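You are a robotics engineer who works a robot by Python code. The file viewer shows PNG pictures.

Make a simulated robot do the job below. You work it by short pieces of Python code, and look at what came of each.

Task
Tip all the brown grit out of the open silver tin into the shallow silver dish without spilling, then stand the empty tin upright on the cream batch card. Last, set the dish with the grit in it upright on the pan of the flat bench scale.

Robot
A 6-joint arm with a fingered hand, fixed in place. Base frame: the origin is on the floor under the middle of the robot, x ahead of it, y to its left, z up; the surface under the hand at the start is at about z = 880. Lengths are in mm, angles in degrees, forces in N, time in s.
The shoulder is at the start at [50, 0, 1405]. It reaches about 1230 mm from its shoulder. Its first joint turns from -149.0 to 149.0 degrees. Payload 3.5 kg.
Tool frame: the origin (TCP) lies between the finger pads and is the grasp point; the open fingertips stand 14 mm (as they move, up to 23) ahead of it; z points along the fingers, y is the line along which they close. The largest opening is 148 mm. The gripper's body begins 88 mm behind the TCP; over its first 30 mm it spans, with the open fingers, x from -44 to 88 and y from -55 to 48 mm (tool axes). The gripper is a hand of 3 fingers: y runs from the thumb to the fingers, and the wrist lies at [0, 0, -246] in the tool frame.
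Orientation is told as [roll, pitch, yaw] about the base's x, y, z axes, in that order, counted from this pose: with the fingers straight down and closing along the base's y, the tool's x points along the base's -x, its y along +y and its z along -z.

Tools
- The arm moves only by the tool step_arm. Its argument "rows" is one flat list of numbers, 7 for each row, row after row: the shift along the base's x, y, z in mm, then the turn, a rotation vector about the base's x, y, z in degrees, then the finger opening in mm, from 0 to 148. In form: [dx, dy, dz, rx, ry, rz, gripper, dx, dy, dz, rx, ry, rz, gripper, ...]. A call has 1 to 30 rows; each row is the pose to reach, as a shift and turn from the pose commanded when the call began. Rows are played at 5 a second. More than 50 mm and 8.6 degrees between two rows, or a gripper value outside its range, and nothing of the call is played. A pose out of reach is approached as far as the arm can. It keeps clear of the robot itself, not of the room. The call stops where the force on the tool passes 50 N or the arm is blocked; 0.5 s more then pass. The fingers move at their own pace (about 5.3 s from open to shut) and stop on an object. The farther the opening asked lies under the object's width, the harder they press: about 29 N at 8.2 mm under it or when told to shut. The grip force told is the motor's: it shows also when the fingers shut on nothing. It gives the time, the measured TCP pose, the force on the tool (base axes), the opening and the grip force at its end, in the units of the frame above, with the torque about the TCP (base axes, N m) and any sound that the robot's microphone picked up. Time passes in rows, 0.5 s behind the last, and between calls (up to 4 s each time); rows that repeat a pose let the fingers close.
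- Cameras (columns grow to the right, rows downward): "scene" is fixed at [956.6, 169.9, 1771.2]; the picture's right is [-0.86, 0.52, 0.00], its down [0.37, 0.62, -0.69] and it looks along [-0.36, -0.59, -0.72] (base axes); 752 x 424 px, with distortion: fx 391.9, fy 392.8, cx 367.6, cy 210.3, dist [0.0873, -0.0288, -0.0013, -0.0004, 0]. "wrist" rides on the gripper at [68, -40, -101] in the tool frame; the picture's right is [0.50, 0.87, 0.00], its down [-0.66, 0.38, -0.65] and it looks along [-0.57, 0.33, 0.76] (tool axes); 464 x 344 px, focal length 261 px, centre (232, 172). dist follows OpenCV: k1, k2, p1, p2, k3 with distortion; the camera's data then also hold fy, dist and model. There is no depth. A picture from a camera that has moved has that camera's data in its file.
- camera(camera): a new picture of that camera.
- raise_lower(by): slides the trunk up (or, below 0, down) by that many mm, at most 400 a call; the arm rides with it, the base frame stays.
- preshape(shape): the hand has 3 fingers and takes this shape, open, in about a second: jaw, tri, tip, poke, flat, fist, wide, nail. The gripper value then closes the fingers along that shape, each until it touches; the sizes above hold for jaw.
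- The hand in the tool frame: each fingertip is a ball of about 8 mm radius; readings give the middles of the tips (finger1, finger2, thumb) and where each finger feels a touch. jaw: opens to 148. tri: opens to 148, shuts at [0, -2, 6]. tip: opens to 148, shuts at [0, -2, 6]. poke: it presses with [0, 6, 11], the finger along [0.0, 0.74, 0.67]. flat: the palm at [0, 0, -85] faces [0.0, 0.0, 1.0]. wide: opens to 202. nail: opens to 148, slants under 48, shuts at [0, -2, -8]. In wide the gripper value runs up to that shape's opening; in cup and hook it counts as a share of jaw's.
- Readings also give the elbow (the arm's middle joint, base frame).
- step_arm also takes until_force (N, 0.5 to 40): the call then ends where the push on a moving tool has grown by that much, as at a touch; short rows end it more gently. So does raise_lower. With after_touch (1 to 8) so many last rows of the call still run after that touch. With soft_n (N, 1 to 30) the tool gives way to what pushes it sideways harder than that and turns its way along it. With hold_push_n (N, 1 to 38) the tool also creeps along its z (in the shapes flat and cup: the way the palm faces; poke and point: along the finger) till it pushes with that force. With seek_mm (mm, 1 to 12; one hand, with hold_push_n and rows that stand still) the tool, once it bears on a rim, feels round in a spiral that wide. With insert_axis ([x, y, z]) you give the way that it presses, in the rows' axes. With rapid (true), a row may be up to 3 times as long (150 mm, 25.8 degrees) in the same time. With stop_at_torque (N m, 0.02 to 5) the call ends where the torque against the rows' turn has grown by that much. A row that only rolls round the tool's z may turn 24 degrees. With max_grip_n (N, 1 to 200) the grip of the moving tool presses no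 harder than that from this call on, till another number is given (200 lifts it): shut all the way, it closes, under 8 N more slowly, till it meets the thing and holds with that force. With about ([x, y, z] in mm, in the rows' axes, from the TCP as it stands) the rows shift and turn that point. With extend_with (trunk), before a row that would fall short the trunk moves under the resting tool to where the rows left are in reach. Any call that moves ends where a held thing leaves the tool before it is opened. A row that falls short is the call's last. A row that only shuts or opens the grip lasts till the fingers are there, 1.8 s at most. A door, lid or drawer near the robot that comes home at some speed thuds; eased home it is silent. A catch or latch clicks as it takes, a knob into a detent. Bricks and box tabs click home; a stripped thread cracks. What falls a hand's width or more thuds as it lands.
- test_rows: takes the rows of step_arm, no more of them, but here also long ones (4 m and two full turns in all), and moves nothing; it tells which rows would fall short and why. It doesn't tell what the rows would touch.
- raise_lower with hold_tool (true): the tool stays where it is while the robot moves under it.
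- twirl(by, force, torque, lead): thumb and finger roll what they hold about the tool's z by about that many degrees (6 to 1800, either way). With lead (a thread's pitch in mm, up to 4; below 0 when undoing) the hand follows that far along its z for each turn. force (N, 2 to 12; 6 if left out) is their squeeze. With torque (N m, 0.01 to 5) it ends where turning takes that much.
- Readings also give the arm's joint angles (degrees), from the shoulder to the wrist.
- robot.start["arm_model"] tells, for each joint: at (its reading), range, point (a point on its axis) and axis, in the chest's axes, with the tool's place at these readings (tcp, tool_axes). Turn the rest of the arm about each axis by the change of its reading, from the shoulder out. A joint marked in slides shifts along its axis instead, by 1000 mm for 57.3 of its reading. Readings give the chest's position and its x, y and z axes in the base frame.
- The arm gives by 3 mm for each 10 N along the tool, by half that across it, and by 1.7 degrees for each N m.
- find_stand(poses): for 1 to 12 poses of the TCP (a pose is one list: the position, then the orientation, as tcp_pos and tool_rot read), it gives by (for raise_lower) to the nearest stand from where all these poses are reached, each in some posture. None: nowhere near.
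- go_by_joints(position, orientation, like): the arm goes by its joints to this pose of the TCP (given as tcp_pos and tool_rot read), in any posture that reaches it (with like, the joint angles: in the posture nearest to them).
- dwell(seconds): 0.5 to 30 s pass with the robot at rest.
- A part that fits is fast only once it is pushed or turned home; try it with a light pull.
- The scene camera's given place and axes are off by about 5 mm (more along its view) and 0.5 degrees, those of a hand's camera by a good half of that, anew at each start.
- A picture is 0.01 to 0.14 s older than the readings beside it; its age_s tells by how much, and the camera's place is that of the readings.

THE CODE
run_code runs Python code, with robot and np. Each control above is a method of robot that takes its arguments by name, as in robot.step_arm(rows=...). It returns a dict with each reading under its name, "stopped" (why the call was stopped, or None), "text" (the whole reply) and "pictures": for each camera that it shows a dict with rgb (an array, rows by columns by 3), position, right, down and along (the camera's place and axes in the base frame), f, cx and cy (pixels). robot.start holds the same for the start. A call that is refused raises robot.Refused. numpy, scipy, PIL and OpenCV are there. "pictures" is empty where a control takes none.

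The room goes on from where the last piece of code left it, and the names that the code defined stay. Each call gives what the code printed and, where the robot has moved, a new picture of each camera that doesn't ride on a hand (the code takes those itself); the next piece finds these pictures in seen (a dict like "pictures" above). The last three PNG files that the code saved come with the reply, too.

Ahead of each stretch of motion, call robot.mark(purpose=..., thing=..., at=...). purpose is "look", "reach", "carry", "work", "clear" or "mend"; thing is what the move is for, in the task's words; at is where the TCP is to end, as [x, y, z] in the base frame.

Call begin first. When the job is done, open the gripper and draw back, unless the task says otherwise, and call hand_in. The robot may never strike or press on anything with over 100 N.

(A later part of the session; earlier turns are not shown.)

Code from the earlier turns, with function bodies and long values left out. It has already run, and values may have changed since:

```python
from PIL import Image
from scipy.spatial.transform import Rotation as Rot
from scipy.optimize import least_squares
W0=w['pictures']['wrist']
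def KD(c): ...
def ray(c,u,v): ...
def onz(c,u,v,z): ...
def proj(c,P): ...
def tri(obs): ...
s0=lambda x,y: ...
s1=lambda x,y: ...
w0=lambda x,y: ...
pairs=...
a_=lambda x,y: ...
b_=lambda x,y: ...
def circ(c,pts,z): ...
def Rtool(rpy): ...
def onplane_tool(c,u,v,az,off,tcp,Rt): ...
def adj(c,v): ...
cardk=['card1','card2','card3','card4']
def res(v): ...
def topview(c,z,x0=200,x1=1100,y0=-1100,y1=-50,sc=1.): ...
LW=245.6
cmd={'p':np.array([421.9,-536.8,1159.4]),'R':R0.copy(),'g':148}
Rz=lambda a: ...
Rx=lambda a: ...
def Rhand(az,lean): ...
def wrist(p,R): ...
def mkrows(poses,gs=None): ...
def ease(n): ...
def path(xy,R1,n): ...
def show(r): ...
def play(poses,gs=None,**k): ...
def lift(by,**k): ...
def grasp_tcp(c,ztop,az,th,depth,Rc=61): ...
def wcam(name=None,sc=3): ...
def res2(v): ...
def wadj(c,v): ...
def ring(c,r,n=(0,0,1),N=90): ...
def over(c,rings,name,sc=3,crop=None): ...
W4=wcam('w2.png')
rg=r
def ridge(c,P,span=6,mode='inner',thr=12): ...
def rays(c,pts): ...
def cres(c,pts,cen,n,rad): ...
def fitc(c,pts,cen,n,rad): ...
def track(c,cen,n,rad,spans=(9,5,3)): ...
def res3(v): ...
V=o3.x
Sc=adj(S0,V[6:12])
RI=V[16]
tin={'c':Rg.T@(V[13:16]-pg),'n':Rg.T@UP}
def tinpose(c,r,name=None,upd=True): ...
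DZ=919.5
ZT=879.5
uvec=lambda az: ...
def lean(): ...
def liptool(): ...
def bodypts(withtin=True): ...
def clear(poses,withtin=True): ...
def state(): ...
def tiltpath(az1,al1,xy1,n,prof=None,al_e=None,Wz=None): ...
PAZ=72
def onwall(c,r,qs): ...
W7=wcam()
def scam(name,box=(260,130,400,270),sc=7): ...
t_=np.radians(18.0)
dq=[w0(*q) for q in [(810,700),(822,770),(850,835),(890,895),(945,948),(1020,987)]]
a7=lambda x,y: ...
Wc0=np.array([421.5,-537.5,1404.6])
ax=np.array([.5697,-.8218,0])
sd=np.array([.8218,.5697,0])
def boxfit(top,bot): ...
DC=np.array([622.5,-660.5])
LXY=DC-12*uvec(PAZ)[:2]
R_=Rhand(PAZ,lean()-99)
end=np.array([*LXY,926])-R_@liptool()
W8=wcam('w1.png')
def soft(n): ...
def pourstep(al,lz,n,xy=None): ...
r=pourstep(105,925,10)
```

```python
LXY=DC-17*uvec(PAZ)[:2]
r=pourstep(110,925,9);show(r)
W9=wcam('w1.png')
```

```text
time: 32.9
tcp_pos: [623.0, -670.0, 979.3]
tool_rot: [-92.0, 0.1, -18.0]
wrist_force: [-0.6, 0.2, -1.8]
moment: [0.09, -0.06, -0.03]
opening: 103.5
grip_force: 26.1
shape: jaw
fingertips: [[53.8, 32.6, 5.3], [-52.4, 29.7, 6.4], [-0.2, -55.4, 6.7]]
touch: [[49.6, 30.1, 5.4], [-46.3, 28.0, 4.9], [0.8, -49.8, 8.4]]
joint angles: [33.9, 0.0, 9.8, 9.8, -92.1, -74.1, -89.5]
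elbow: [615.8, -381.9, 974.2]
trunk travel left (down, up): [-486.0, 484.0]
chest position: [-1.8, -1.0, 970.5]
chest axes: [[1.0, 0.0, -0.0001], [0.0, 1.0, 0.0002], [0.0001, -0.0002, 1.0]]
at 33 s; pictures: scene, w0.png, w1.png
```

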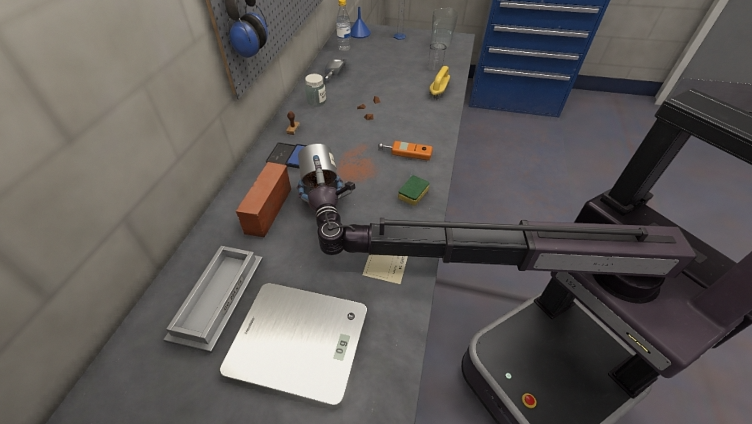

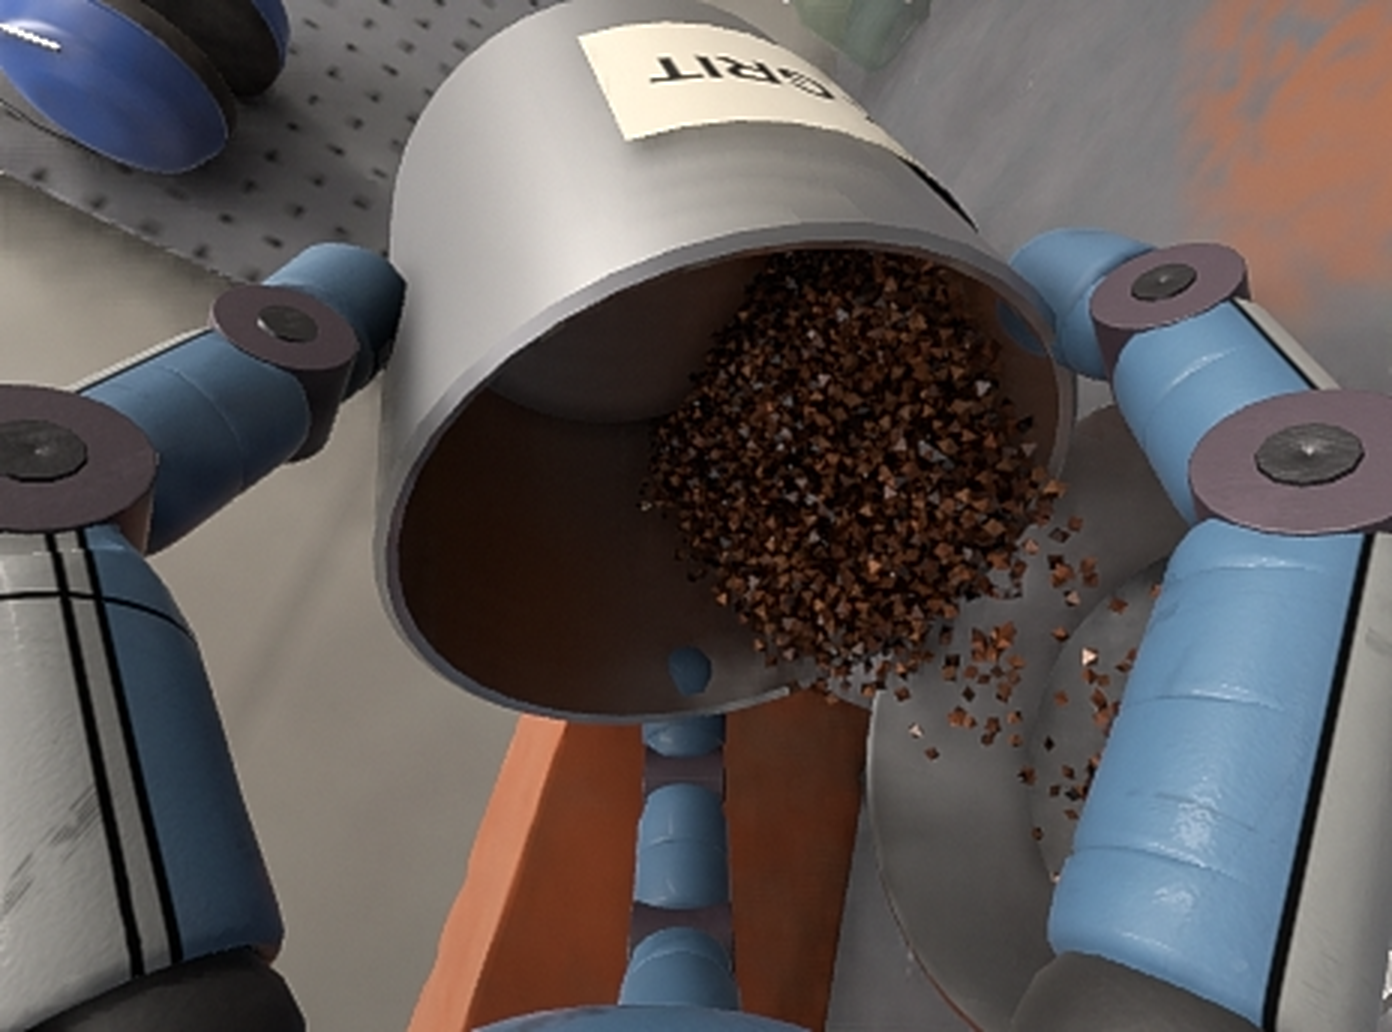

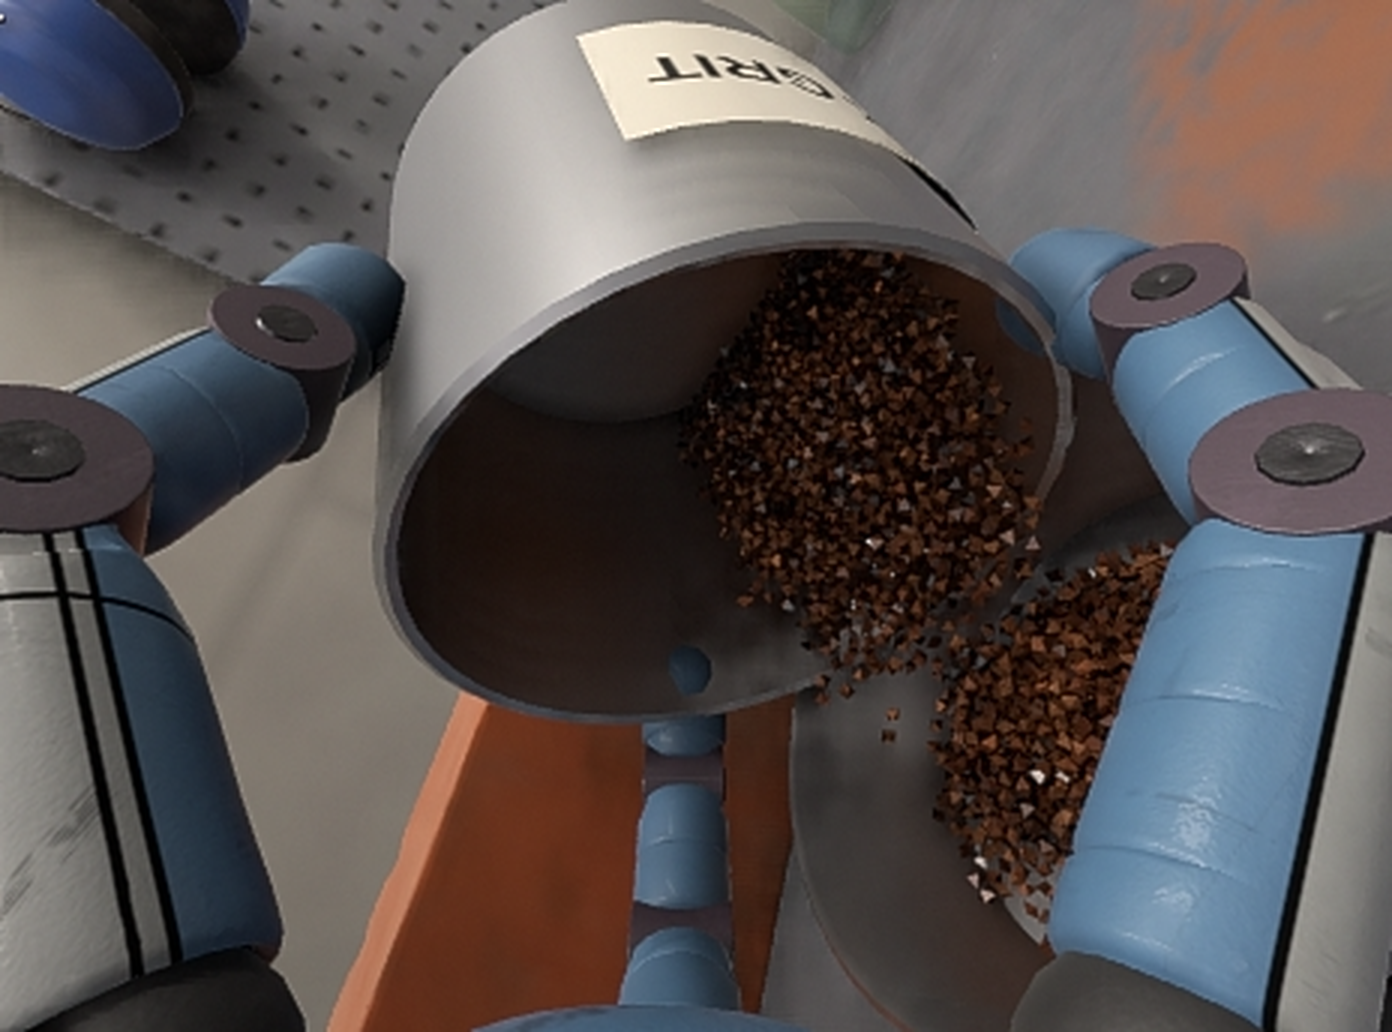

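```python
LXY=DC-14*uvec(PAZ)[:2]
r=pourstep(116,926,10);show(r)
W9=wcam('w1.png');S9=scam('a.png',(270,130,450,290),6)
```

```text
time: 37.5
tcp_pos: [624.0, -660.9, 980.0]
tool_rot: [-98.0, 0.0, -18.0]
wrist_force: [-0.2, 0.1, -0.7]
moment: [0.03, -0.01, 0.01]
opening: 103.7
grip_force: 26.2
shape: jaw
fingertips: [[53.8, 32.6, 5.3], [-52.4, 29.7, 6.4], [-0.4, -54.8, 7.4]]
touch: [[49.5, 30.0, 5.3], [-47.3, 28.1, 5.1], [0.5, -49.6, 8.2]]
joint angles: [33.5, 0.0, 9.7, 9.7, -98.3, -74.6, -87.8]
elbow: [615.5, -372.4, 945.3]
trunk travel left (down, up): [-460.0, 510.0]
chest position: [-0.5, -0.0, 946.5]
chest axes: [[1.0, 0.0, 0.0], [0.0, 1.0, 0.0001], [0.0, -0.0001, 1.0]]
at 38 s; pictures: scene, w0.png, w1.png, a.png
```

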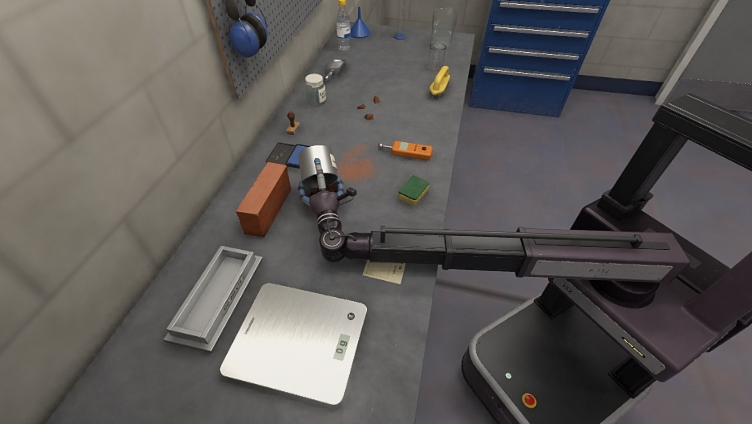

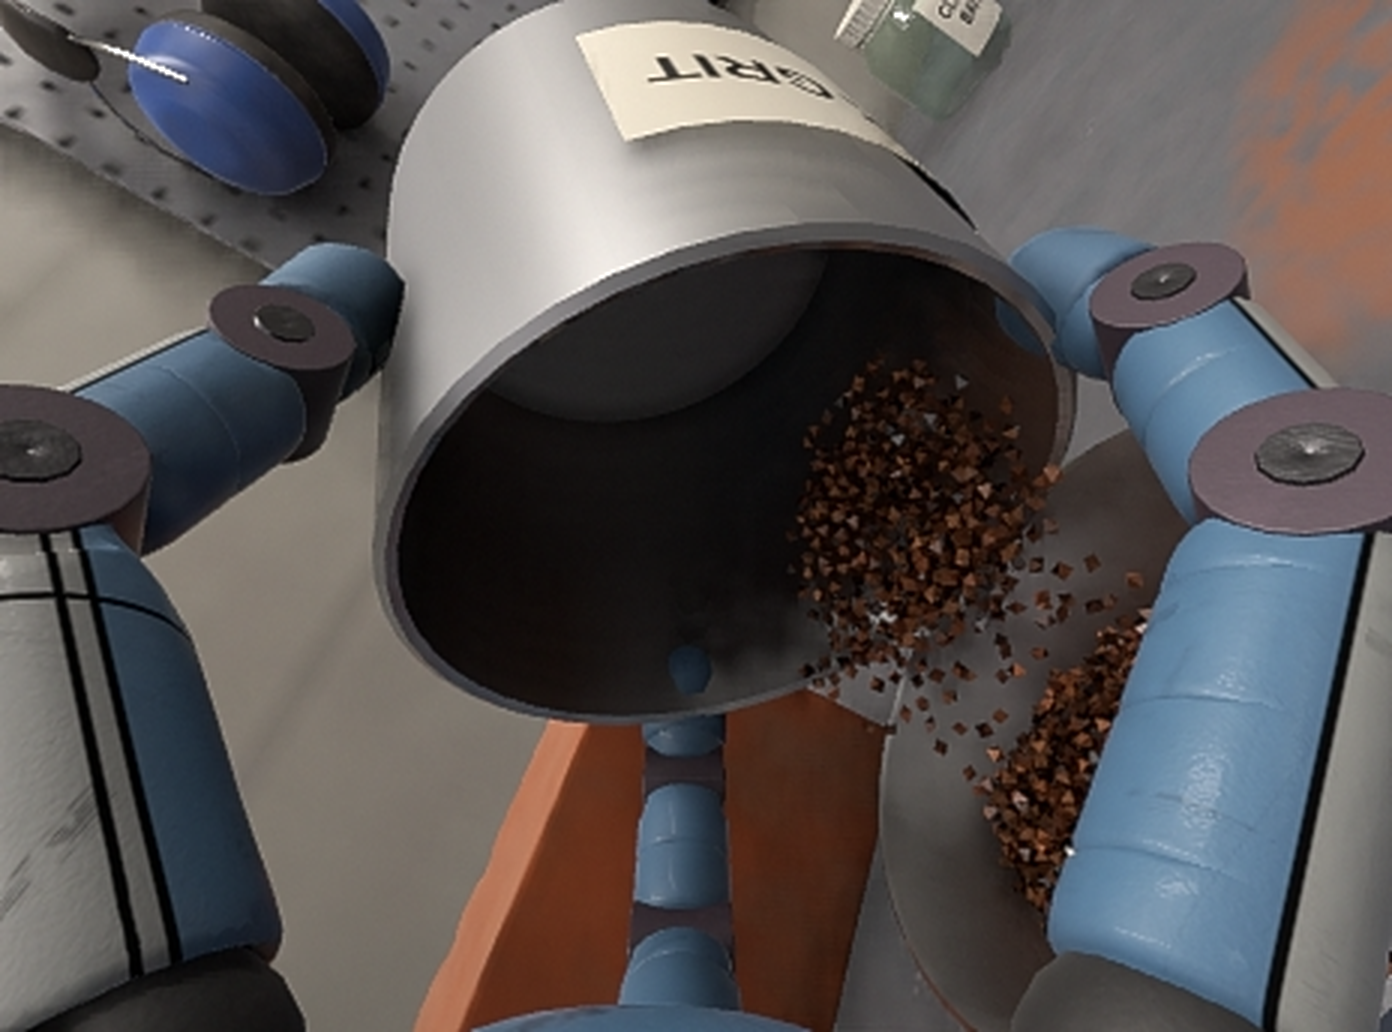

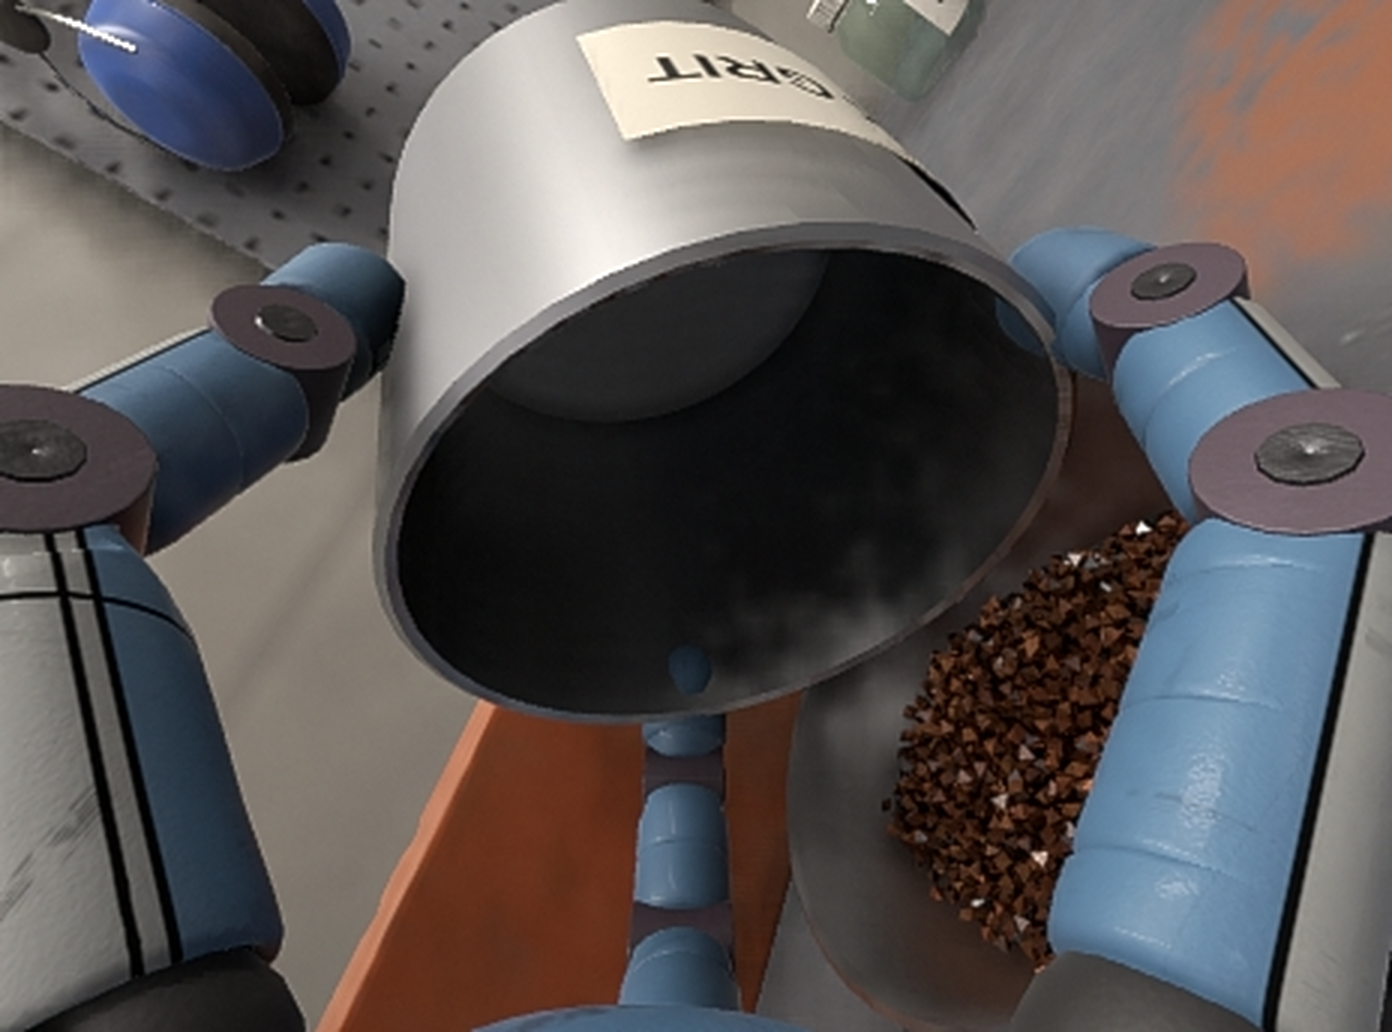

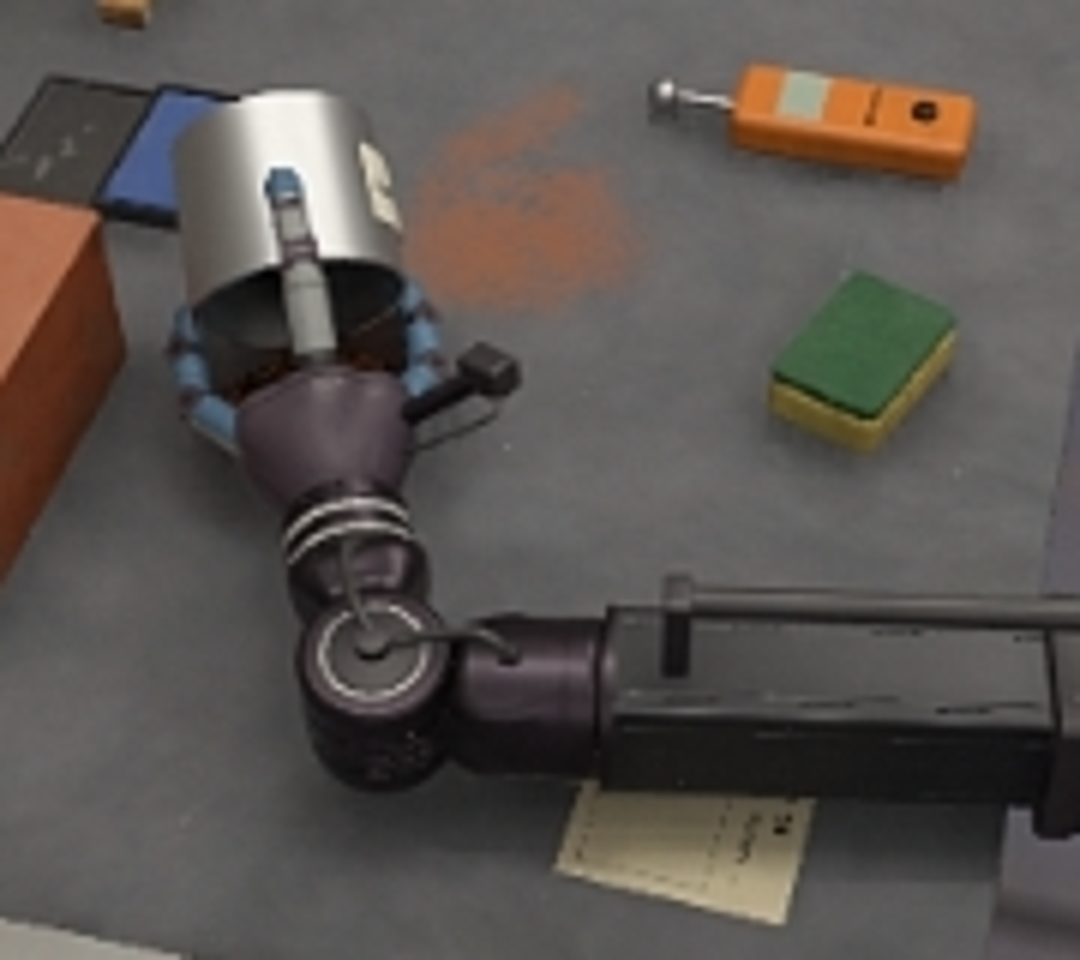

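```python
ims=[wcam()['rgb'].astype(float) for _ in range(4)]
im=(255*(np.mean(ims,0)/255)**.5).astype('u1');Image.fromarray(im).resize((1392,1032),Image.LANCZOS).save('w1.png')
CS=np.array([onz(Sc,*s1(*pairs[k][0]),ZT) for k in cardk]);CW=np.array([onz(wadj(W0,V),*w0(*pairs[k][1]),ZT) for k in cardk])
print(CS.mean(0),CW.mean(0),np.linalg.norm(CW-np.roll(CW,1,0),axis=1))
CC=(CS.mean(0)+CW.mean(0))[:2]/2
# tin pose in the hand from label corners + bottom edge
def toolcam(c,r):
    c=dict(wadj(c,V));R=Rtool(r['tool_rot']);c['position']=R.T@(c['position']-np.array(r['tcp_pos']))
    for k in('right','down','along'):c[k]=R.T@c[k]
    return c
TCAM=toolcam(W4,rg)
c4=np.array([.5,7.1,-10.8]);n4=np.array([np.sin(np.radians(.2)),np.sin(np.radians(22.5)),-np.cos(np.radians(22.5))])
def hit(q):
    o,d=ray(TCAM,*w0(*q));o=o-c4;op=o-n4*(o@n4);dp=d-n4*(d@n4)
    return o+d*min(np.roots([dp@dp,2*op@dp,op@op-52.5**2]).real)
Lb=np.array([hit(q) for q in [(534,35),(603,157)]]);Lo=[w0(*q) for q in [(577,36),(626,140)]]
far=[w0(*q) for q in [(397,540),(405,605),(440,660),(500,697),(600,715),(700,708),(800,676),(900,622),(980,555),(1040,475),(1058,400)]]
def rs(v):
    Q=Rot.from_rotvec(np.radians(v[3:])).as_matrix()
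    return np.r_[(proj(TCAM,c4+v[:3]+Lb@Q.T)-Lo).ravel(),cres(TCAM,far,c4+v[:3],Q@n4,RI)*.5]
o=least_squares(rs,np.zeros(6));nn=Rot.from_rotvec(np.radians(o.x[3:])).as_matrix()@n4;print(c4+o.x[:3],np.degrees(np.arcsin(nn[:2])),o.fun)
sv=cmd['p'].copy();UPBY=1262-state()[3];cmd['p']=sv+[0,0,UPBY]
P=tiltpath(PAZ,0,CC+RI*uvec(PAZ)[:2],20,prof=soft(20));print(UPBY,clear(P),P[-1][0]);cmd['p']=sv
```

```text
[ 568.6 -361.   879.5] [ 567.  -362.6  879.5] [149.  105.5 147.  104.8]
[ 1.4  6.9 -9.5] [ 0.2 17.5] [-0.5 -0.1  0.4  0.1  0.2  0.1 -0.3 -0.4 -0.1 -0.2  0.3  0.6  0.6 -0.3
 -0.4]
316.27686647256644 {'tin': {'bench': 44, 'dish': 70, 'brick': 149}, 'fingers': {'bench': 118, 'dish': 140, 'brick': 178}, 'palm': {'bench': 214, 'dish': 224, 'brick': 254}, 'cam': {'bench': 208, 'dish': 250, 'brick': 332}} [ 568.5 -364.6 1028.4]
at 38 s; pictures: w1.png
```

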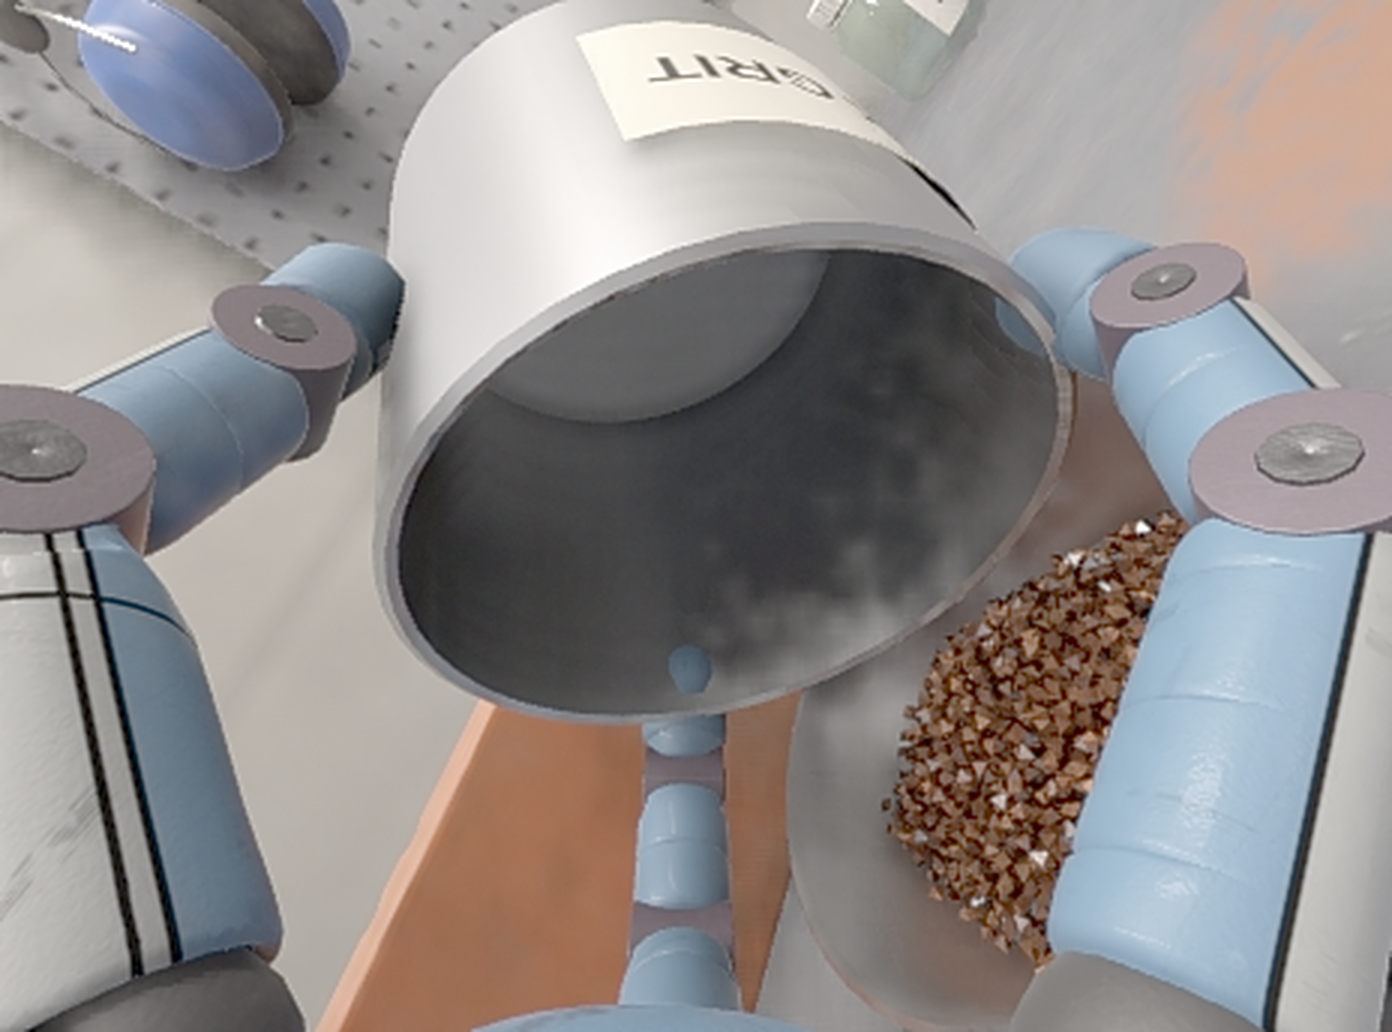

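```python
t_=np.radians(17.7);tin['n']=np.array([0,np.sin(t_),-np.cos(t_)]);tin['c']=np.array([1.4,6.3,-9.7])
CC=np.array([568.5,-360.5])
robot.mark(purpose='carry',thing='empty tin onto the cream batch card',at=[569.,-364.,958.])
r=lift(1255-state()[3])
P=tiltpath(PAZ,0,CC+RI*uvec(PAZ)[:2],18,prof=soft(18));print(clear(P))
tr=robot.test_rows(rows=mkrows(P));print(tr['text'])
if 'every row' in tr['text'] and not r['stopped']:
    r=play(P);show(r)
W10=wcam();cen,n_=tinpose(W10,r,'w1.png',upd=False)
S10=scam('a.png',(270,130,450,290),6)
```

```text
{'tin': {'bench': 36, 'dish': 65, 'brick': 146}, 'fingers': {'bench': 111, 'dish': 135, 'brick': 174}, 'palm': {'bench': 207, 'dish': 219, 'brick': 250}, 'cam': {'bench': 201, 'dish': 245, 'brick': 329}}
every row is in reach
fingertips at the last pose, as now bent (base frame): [[528.0, -316.0, 1024.0], [628.0, -351.0, 1023.0], [554.0, -411.0, 997.0]]
time: 46.9
tcp_pos: [568.6, -364.5, 1020.6]
tool_rot: [17.7, -0.4, -18.1]
wrist_force: [0.3, -0.1, -0.6]
moment: [-0.03, 0.02, -0.01]
opening: 103.7
grip_force: 25.7
shape: jaw
fingertips: [[53.8, 32.6, 5.3], [-52.4, 29.7, 6.4], [-0.4, -54.8, 7.4]]
touch: [[50.3, 29.9, 4.7], [-46.9, 27.8, 4.6], [0.7, -50.0, 7.8]]
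joint angles: [41.3, 0.0, 6.2, 6.2, 16.4, -96.6, -112.4]
elbow: [468.5, -366.7, 1255.0]
joints allow a turn about the tool's z of: [280.0, -60.0]
trunk travel left (down, up): [-770.0, 200.0]
chest position: [0.9, -0.3, 1254.1]
chest axes: [[1.0, 0.0, -0.0001], [0.0, 1.0, 0.0001], [0.0001, -0.0001, 1.0]]
tin in hand [ 3.   8.8 -9.4] lean [-0.1 17.3] err 0.2 116 | world [ 567.4 -358.3 1032.2] tilt 0.5 az -149.7 lip [ 522.4 -384.5 1031.7]
at 47 s; pictures: scene, w1.png, a.png
```

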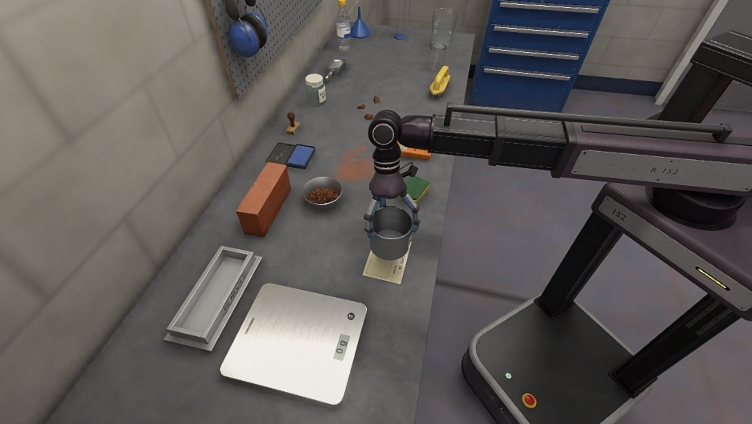

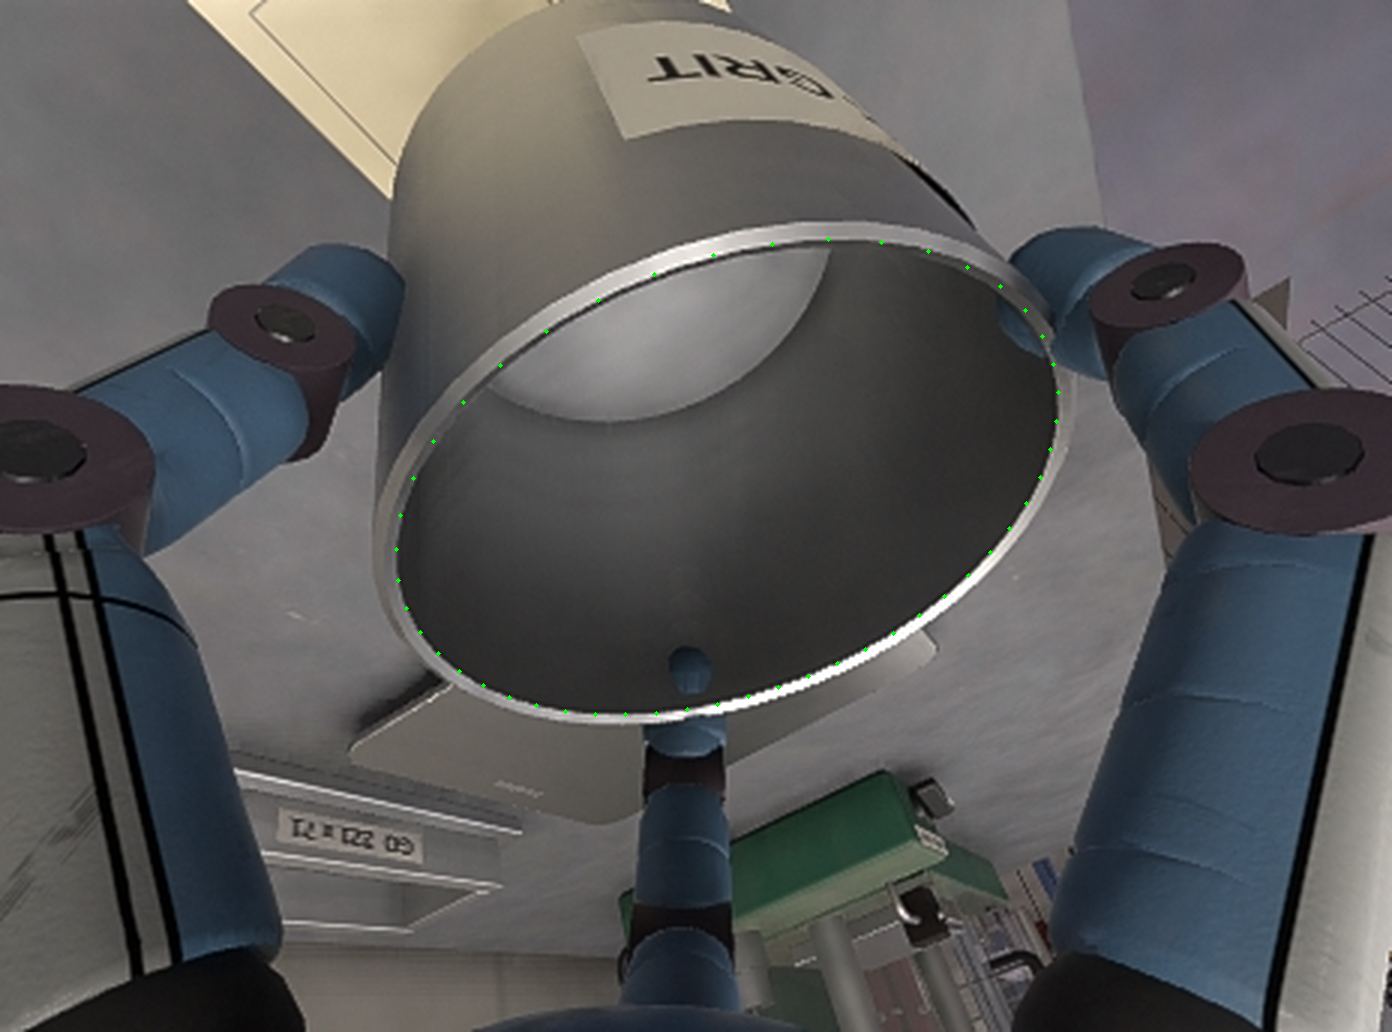

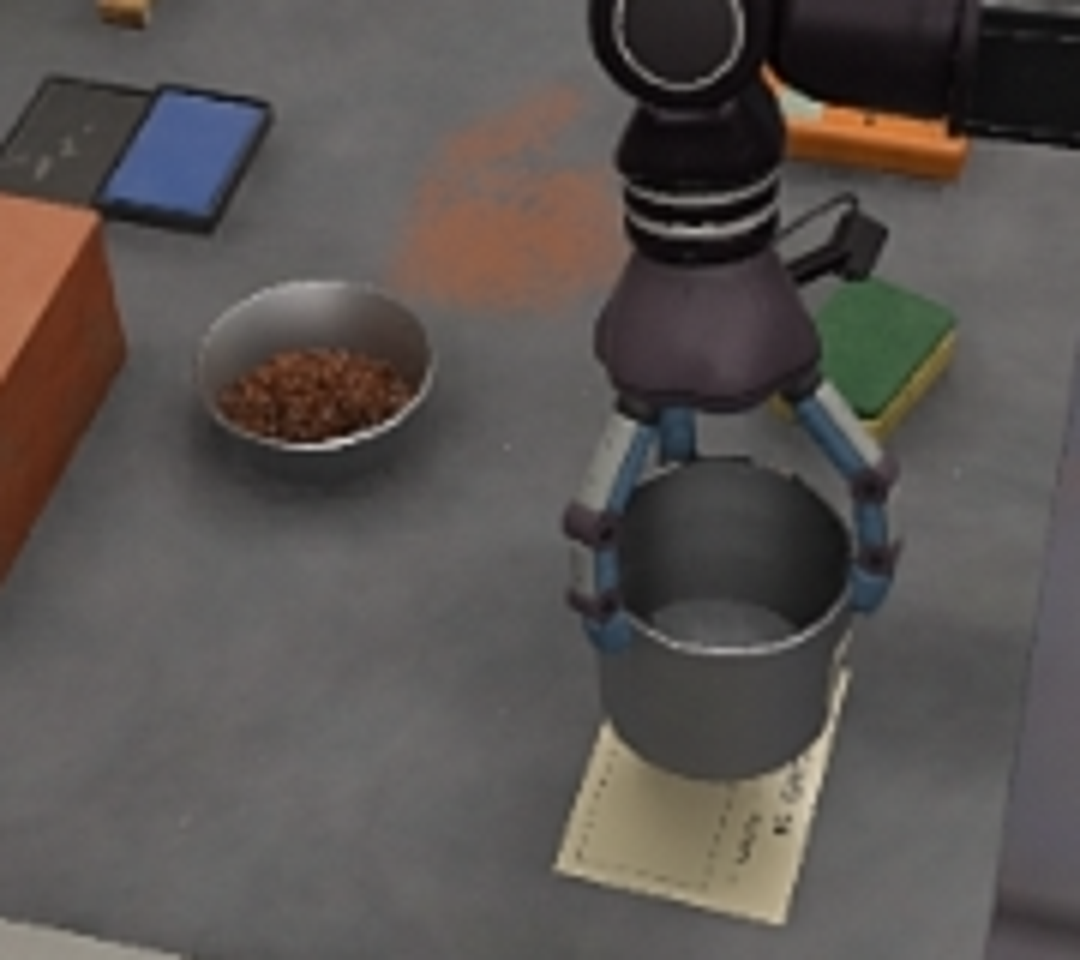

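```python
c=wadj(W10,V);A_,B_,C_=[onz(c,*w0(*q),ZT+.5)[:2] for q in [(188,1),(388,194),(728,5)]]
e=(B_-A_)/np.linalg.norm(B_-A_);nn=np.array([-e[1],e[0]]);bot=(cen-90*n_)[:2]
print(nn,(bot-A_)@nn,(C_-bot)@nn,bot,cen[2]-968.2)
```

```text
[-0.7  0.7] 52.9434799258615 50.490529832044906 [ 568.  -357.9] 63.980399119220465
at 47 s; pictures: none, as the robot has not moved
```

```python
robot.mark(purpose='carry',thing='empty tin onto the cream batch card',at=[568.6,-364.5,957.])
r=lift(-67,until_force=3);show(r)
W11=wcam();cen,n_=tinpose(W11,r,'w1.png',upd=False)
```

```text
STOPPED the force on the tool changed by as much as was asked; the commanded pose is now the measured one
time: 51.6
tcp_pos: [567.6, -364.0, 957.5]
tool_rot: [17.7, -0.3, -18.1]
wrist_force: [0.3, 0.0, 1.2]
moment: [-0.08, 0.06, -0.02]
opening: 104.0
grip_force: 26.4
shape: jaw
fingertips: [[52.7, 33.0, 6.2], [-52.4, 29.7, 6.4], [-0.4, -54.8, 7.4]]
touch: [[50.0, 31.5, 5.1], [-48.0, 28.5, 5.9], [0.7, -50.4, 7.5]]
joint angles: [41.2, 0.0, 6.2, 6.2, 16.3, -96.6, -112.3]
elbow: [469.3, -366.7, 1189.1]
trunk travel left (down, up): [-706.0, 264.0]
chest position: [-0.2, 1.4, 1191.3]
chest axes: [[1.0, 0.0, 0.0], [0.0, 1.0, 0.0], [0.0, 0.0, 1.0]]
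stopped: the force on the tool changed by as much as was asked; the commanded pose is now the measured one
tin in hand [ 0.3  9.  -9.2] lean [ 0.  17.5] err 0.2 114 | world [ 569.1 -358.4  969. ] tilt 0.4 az -172.3 lip [ 517.5 -365.3  968.6]
at 52 s; pictures: scene, w1.png
```

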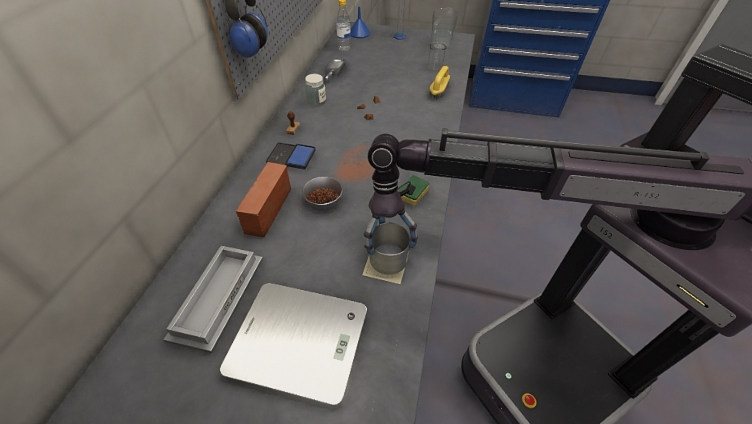

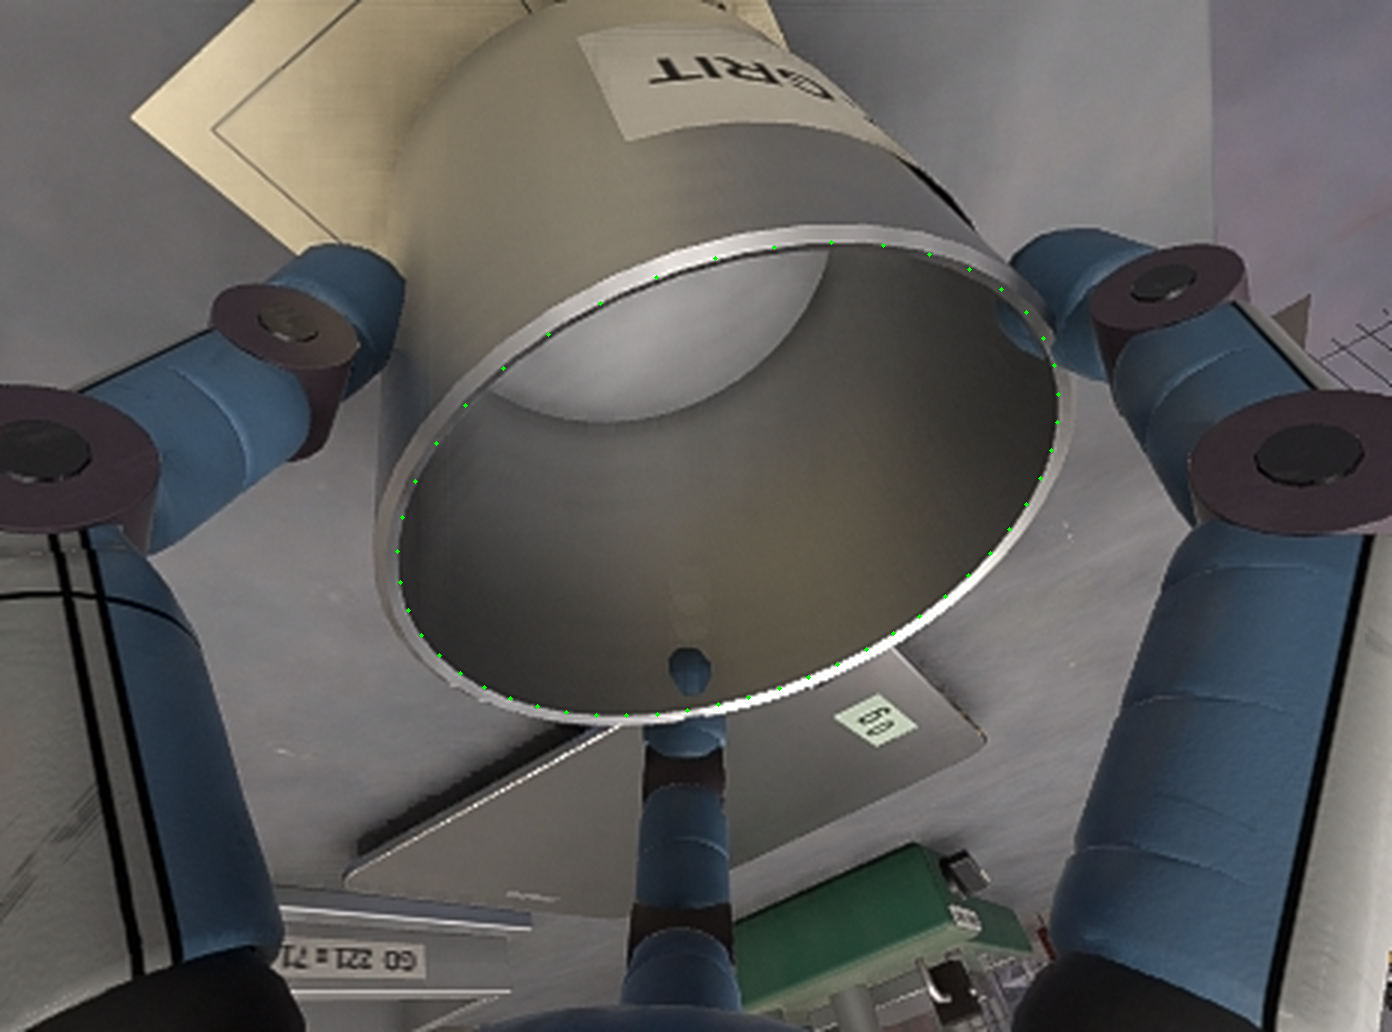

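```python
robot.mark(purpose='clear',thing='empty tin',at=[567.6,-364.,1027.])
r=play([(cmd['p'].copy(),cmd['R'].copy())],[148]);print(r['opening'],r['fingertips'],r.get('touch'),r['wrist_force'])
assert r['opening']>132
r=lift(70)
W12=wcam('w0.png')
DG=np.array([623.,-660.,914.])
robot.mark(purpose='reach',thing='shallow silver dish with the grit',at=[float(x) for x in DG])
P=path(DG[:2],Rhand(72,0),12)
r=play(P);show(r)
W13=wcam('w1.png');S13=scam('a.png',(270,130,450,290),6)
```

```text
146.8 [[70.4, 42.5, 6.6], [-70.0, 41.0, 6.3], [0.2, -82.0, 5.9]] None [0.4, 0.4, 0.4]
time: 57.4
tcp_pos: [621.7, -659.3, 1015.3]
tool_rot: [0.1, -0.4, -17.9]
wrist_force: [-1.0, 0.0, 0.1]
moment: [-0.02, 0.02, -0.02]
opening: 146.9
grip_force: 0.0
shape: jaw
fingertips: [[70.4, 42.5, 6.6], [-70.0, 41.0, 6.3], [0.2, -82.0, 5.9]]
joint angles: [49.1, 0.0, 12.4, 12.4, 0.2, -89.8, -121.3]
elbow: [553.0, -584.6, 1261.1]
joints allow a turn about the tool's z of: [290.0, -50.0]
trunk travel left (down, up): [-776.0, 194.0]
chest position: [-0.4, -0.0, 1260.7]
chest axes: [[1.0, 0.0, 0.0001], [0.0, 1.0, 0.0], [-0.0001, 0.0, 1.0]]
at 57 s; pictures: scene, w0.png, w1.png, a.png
```

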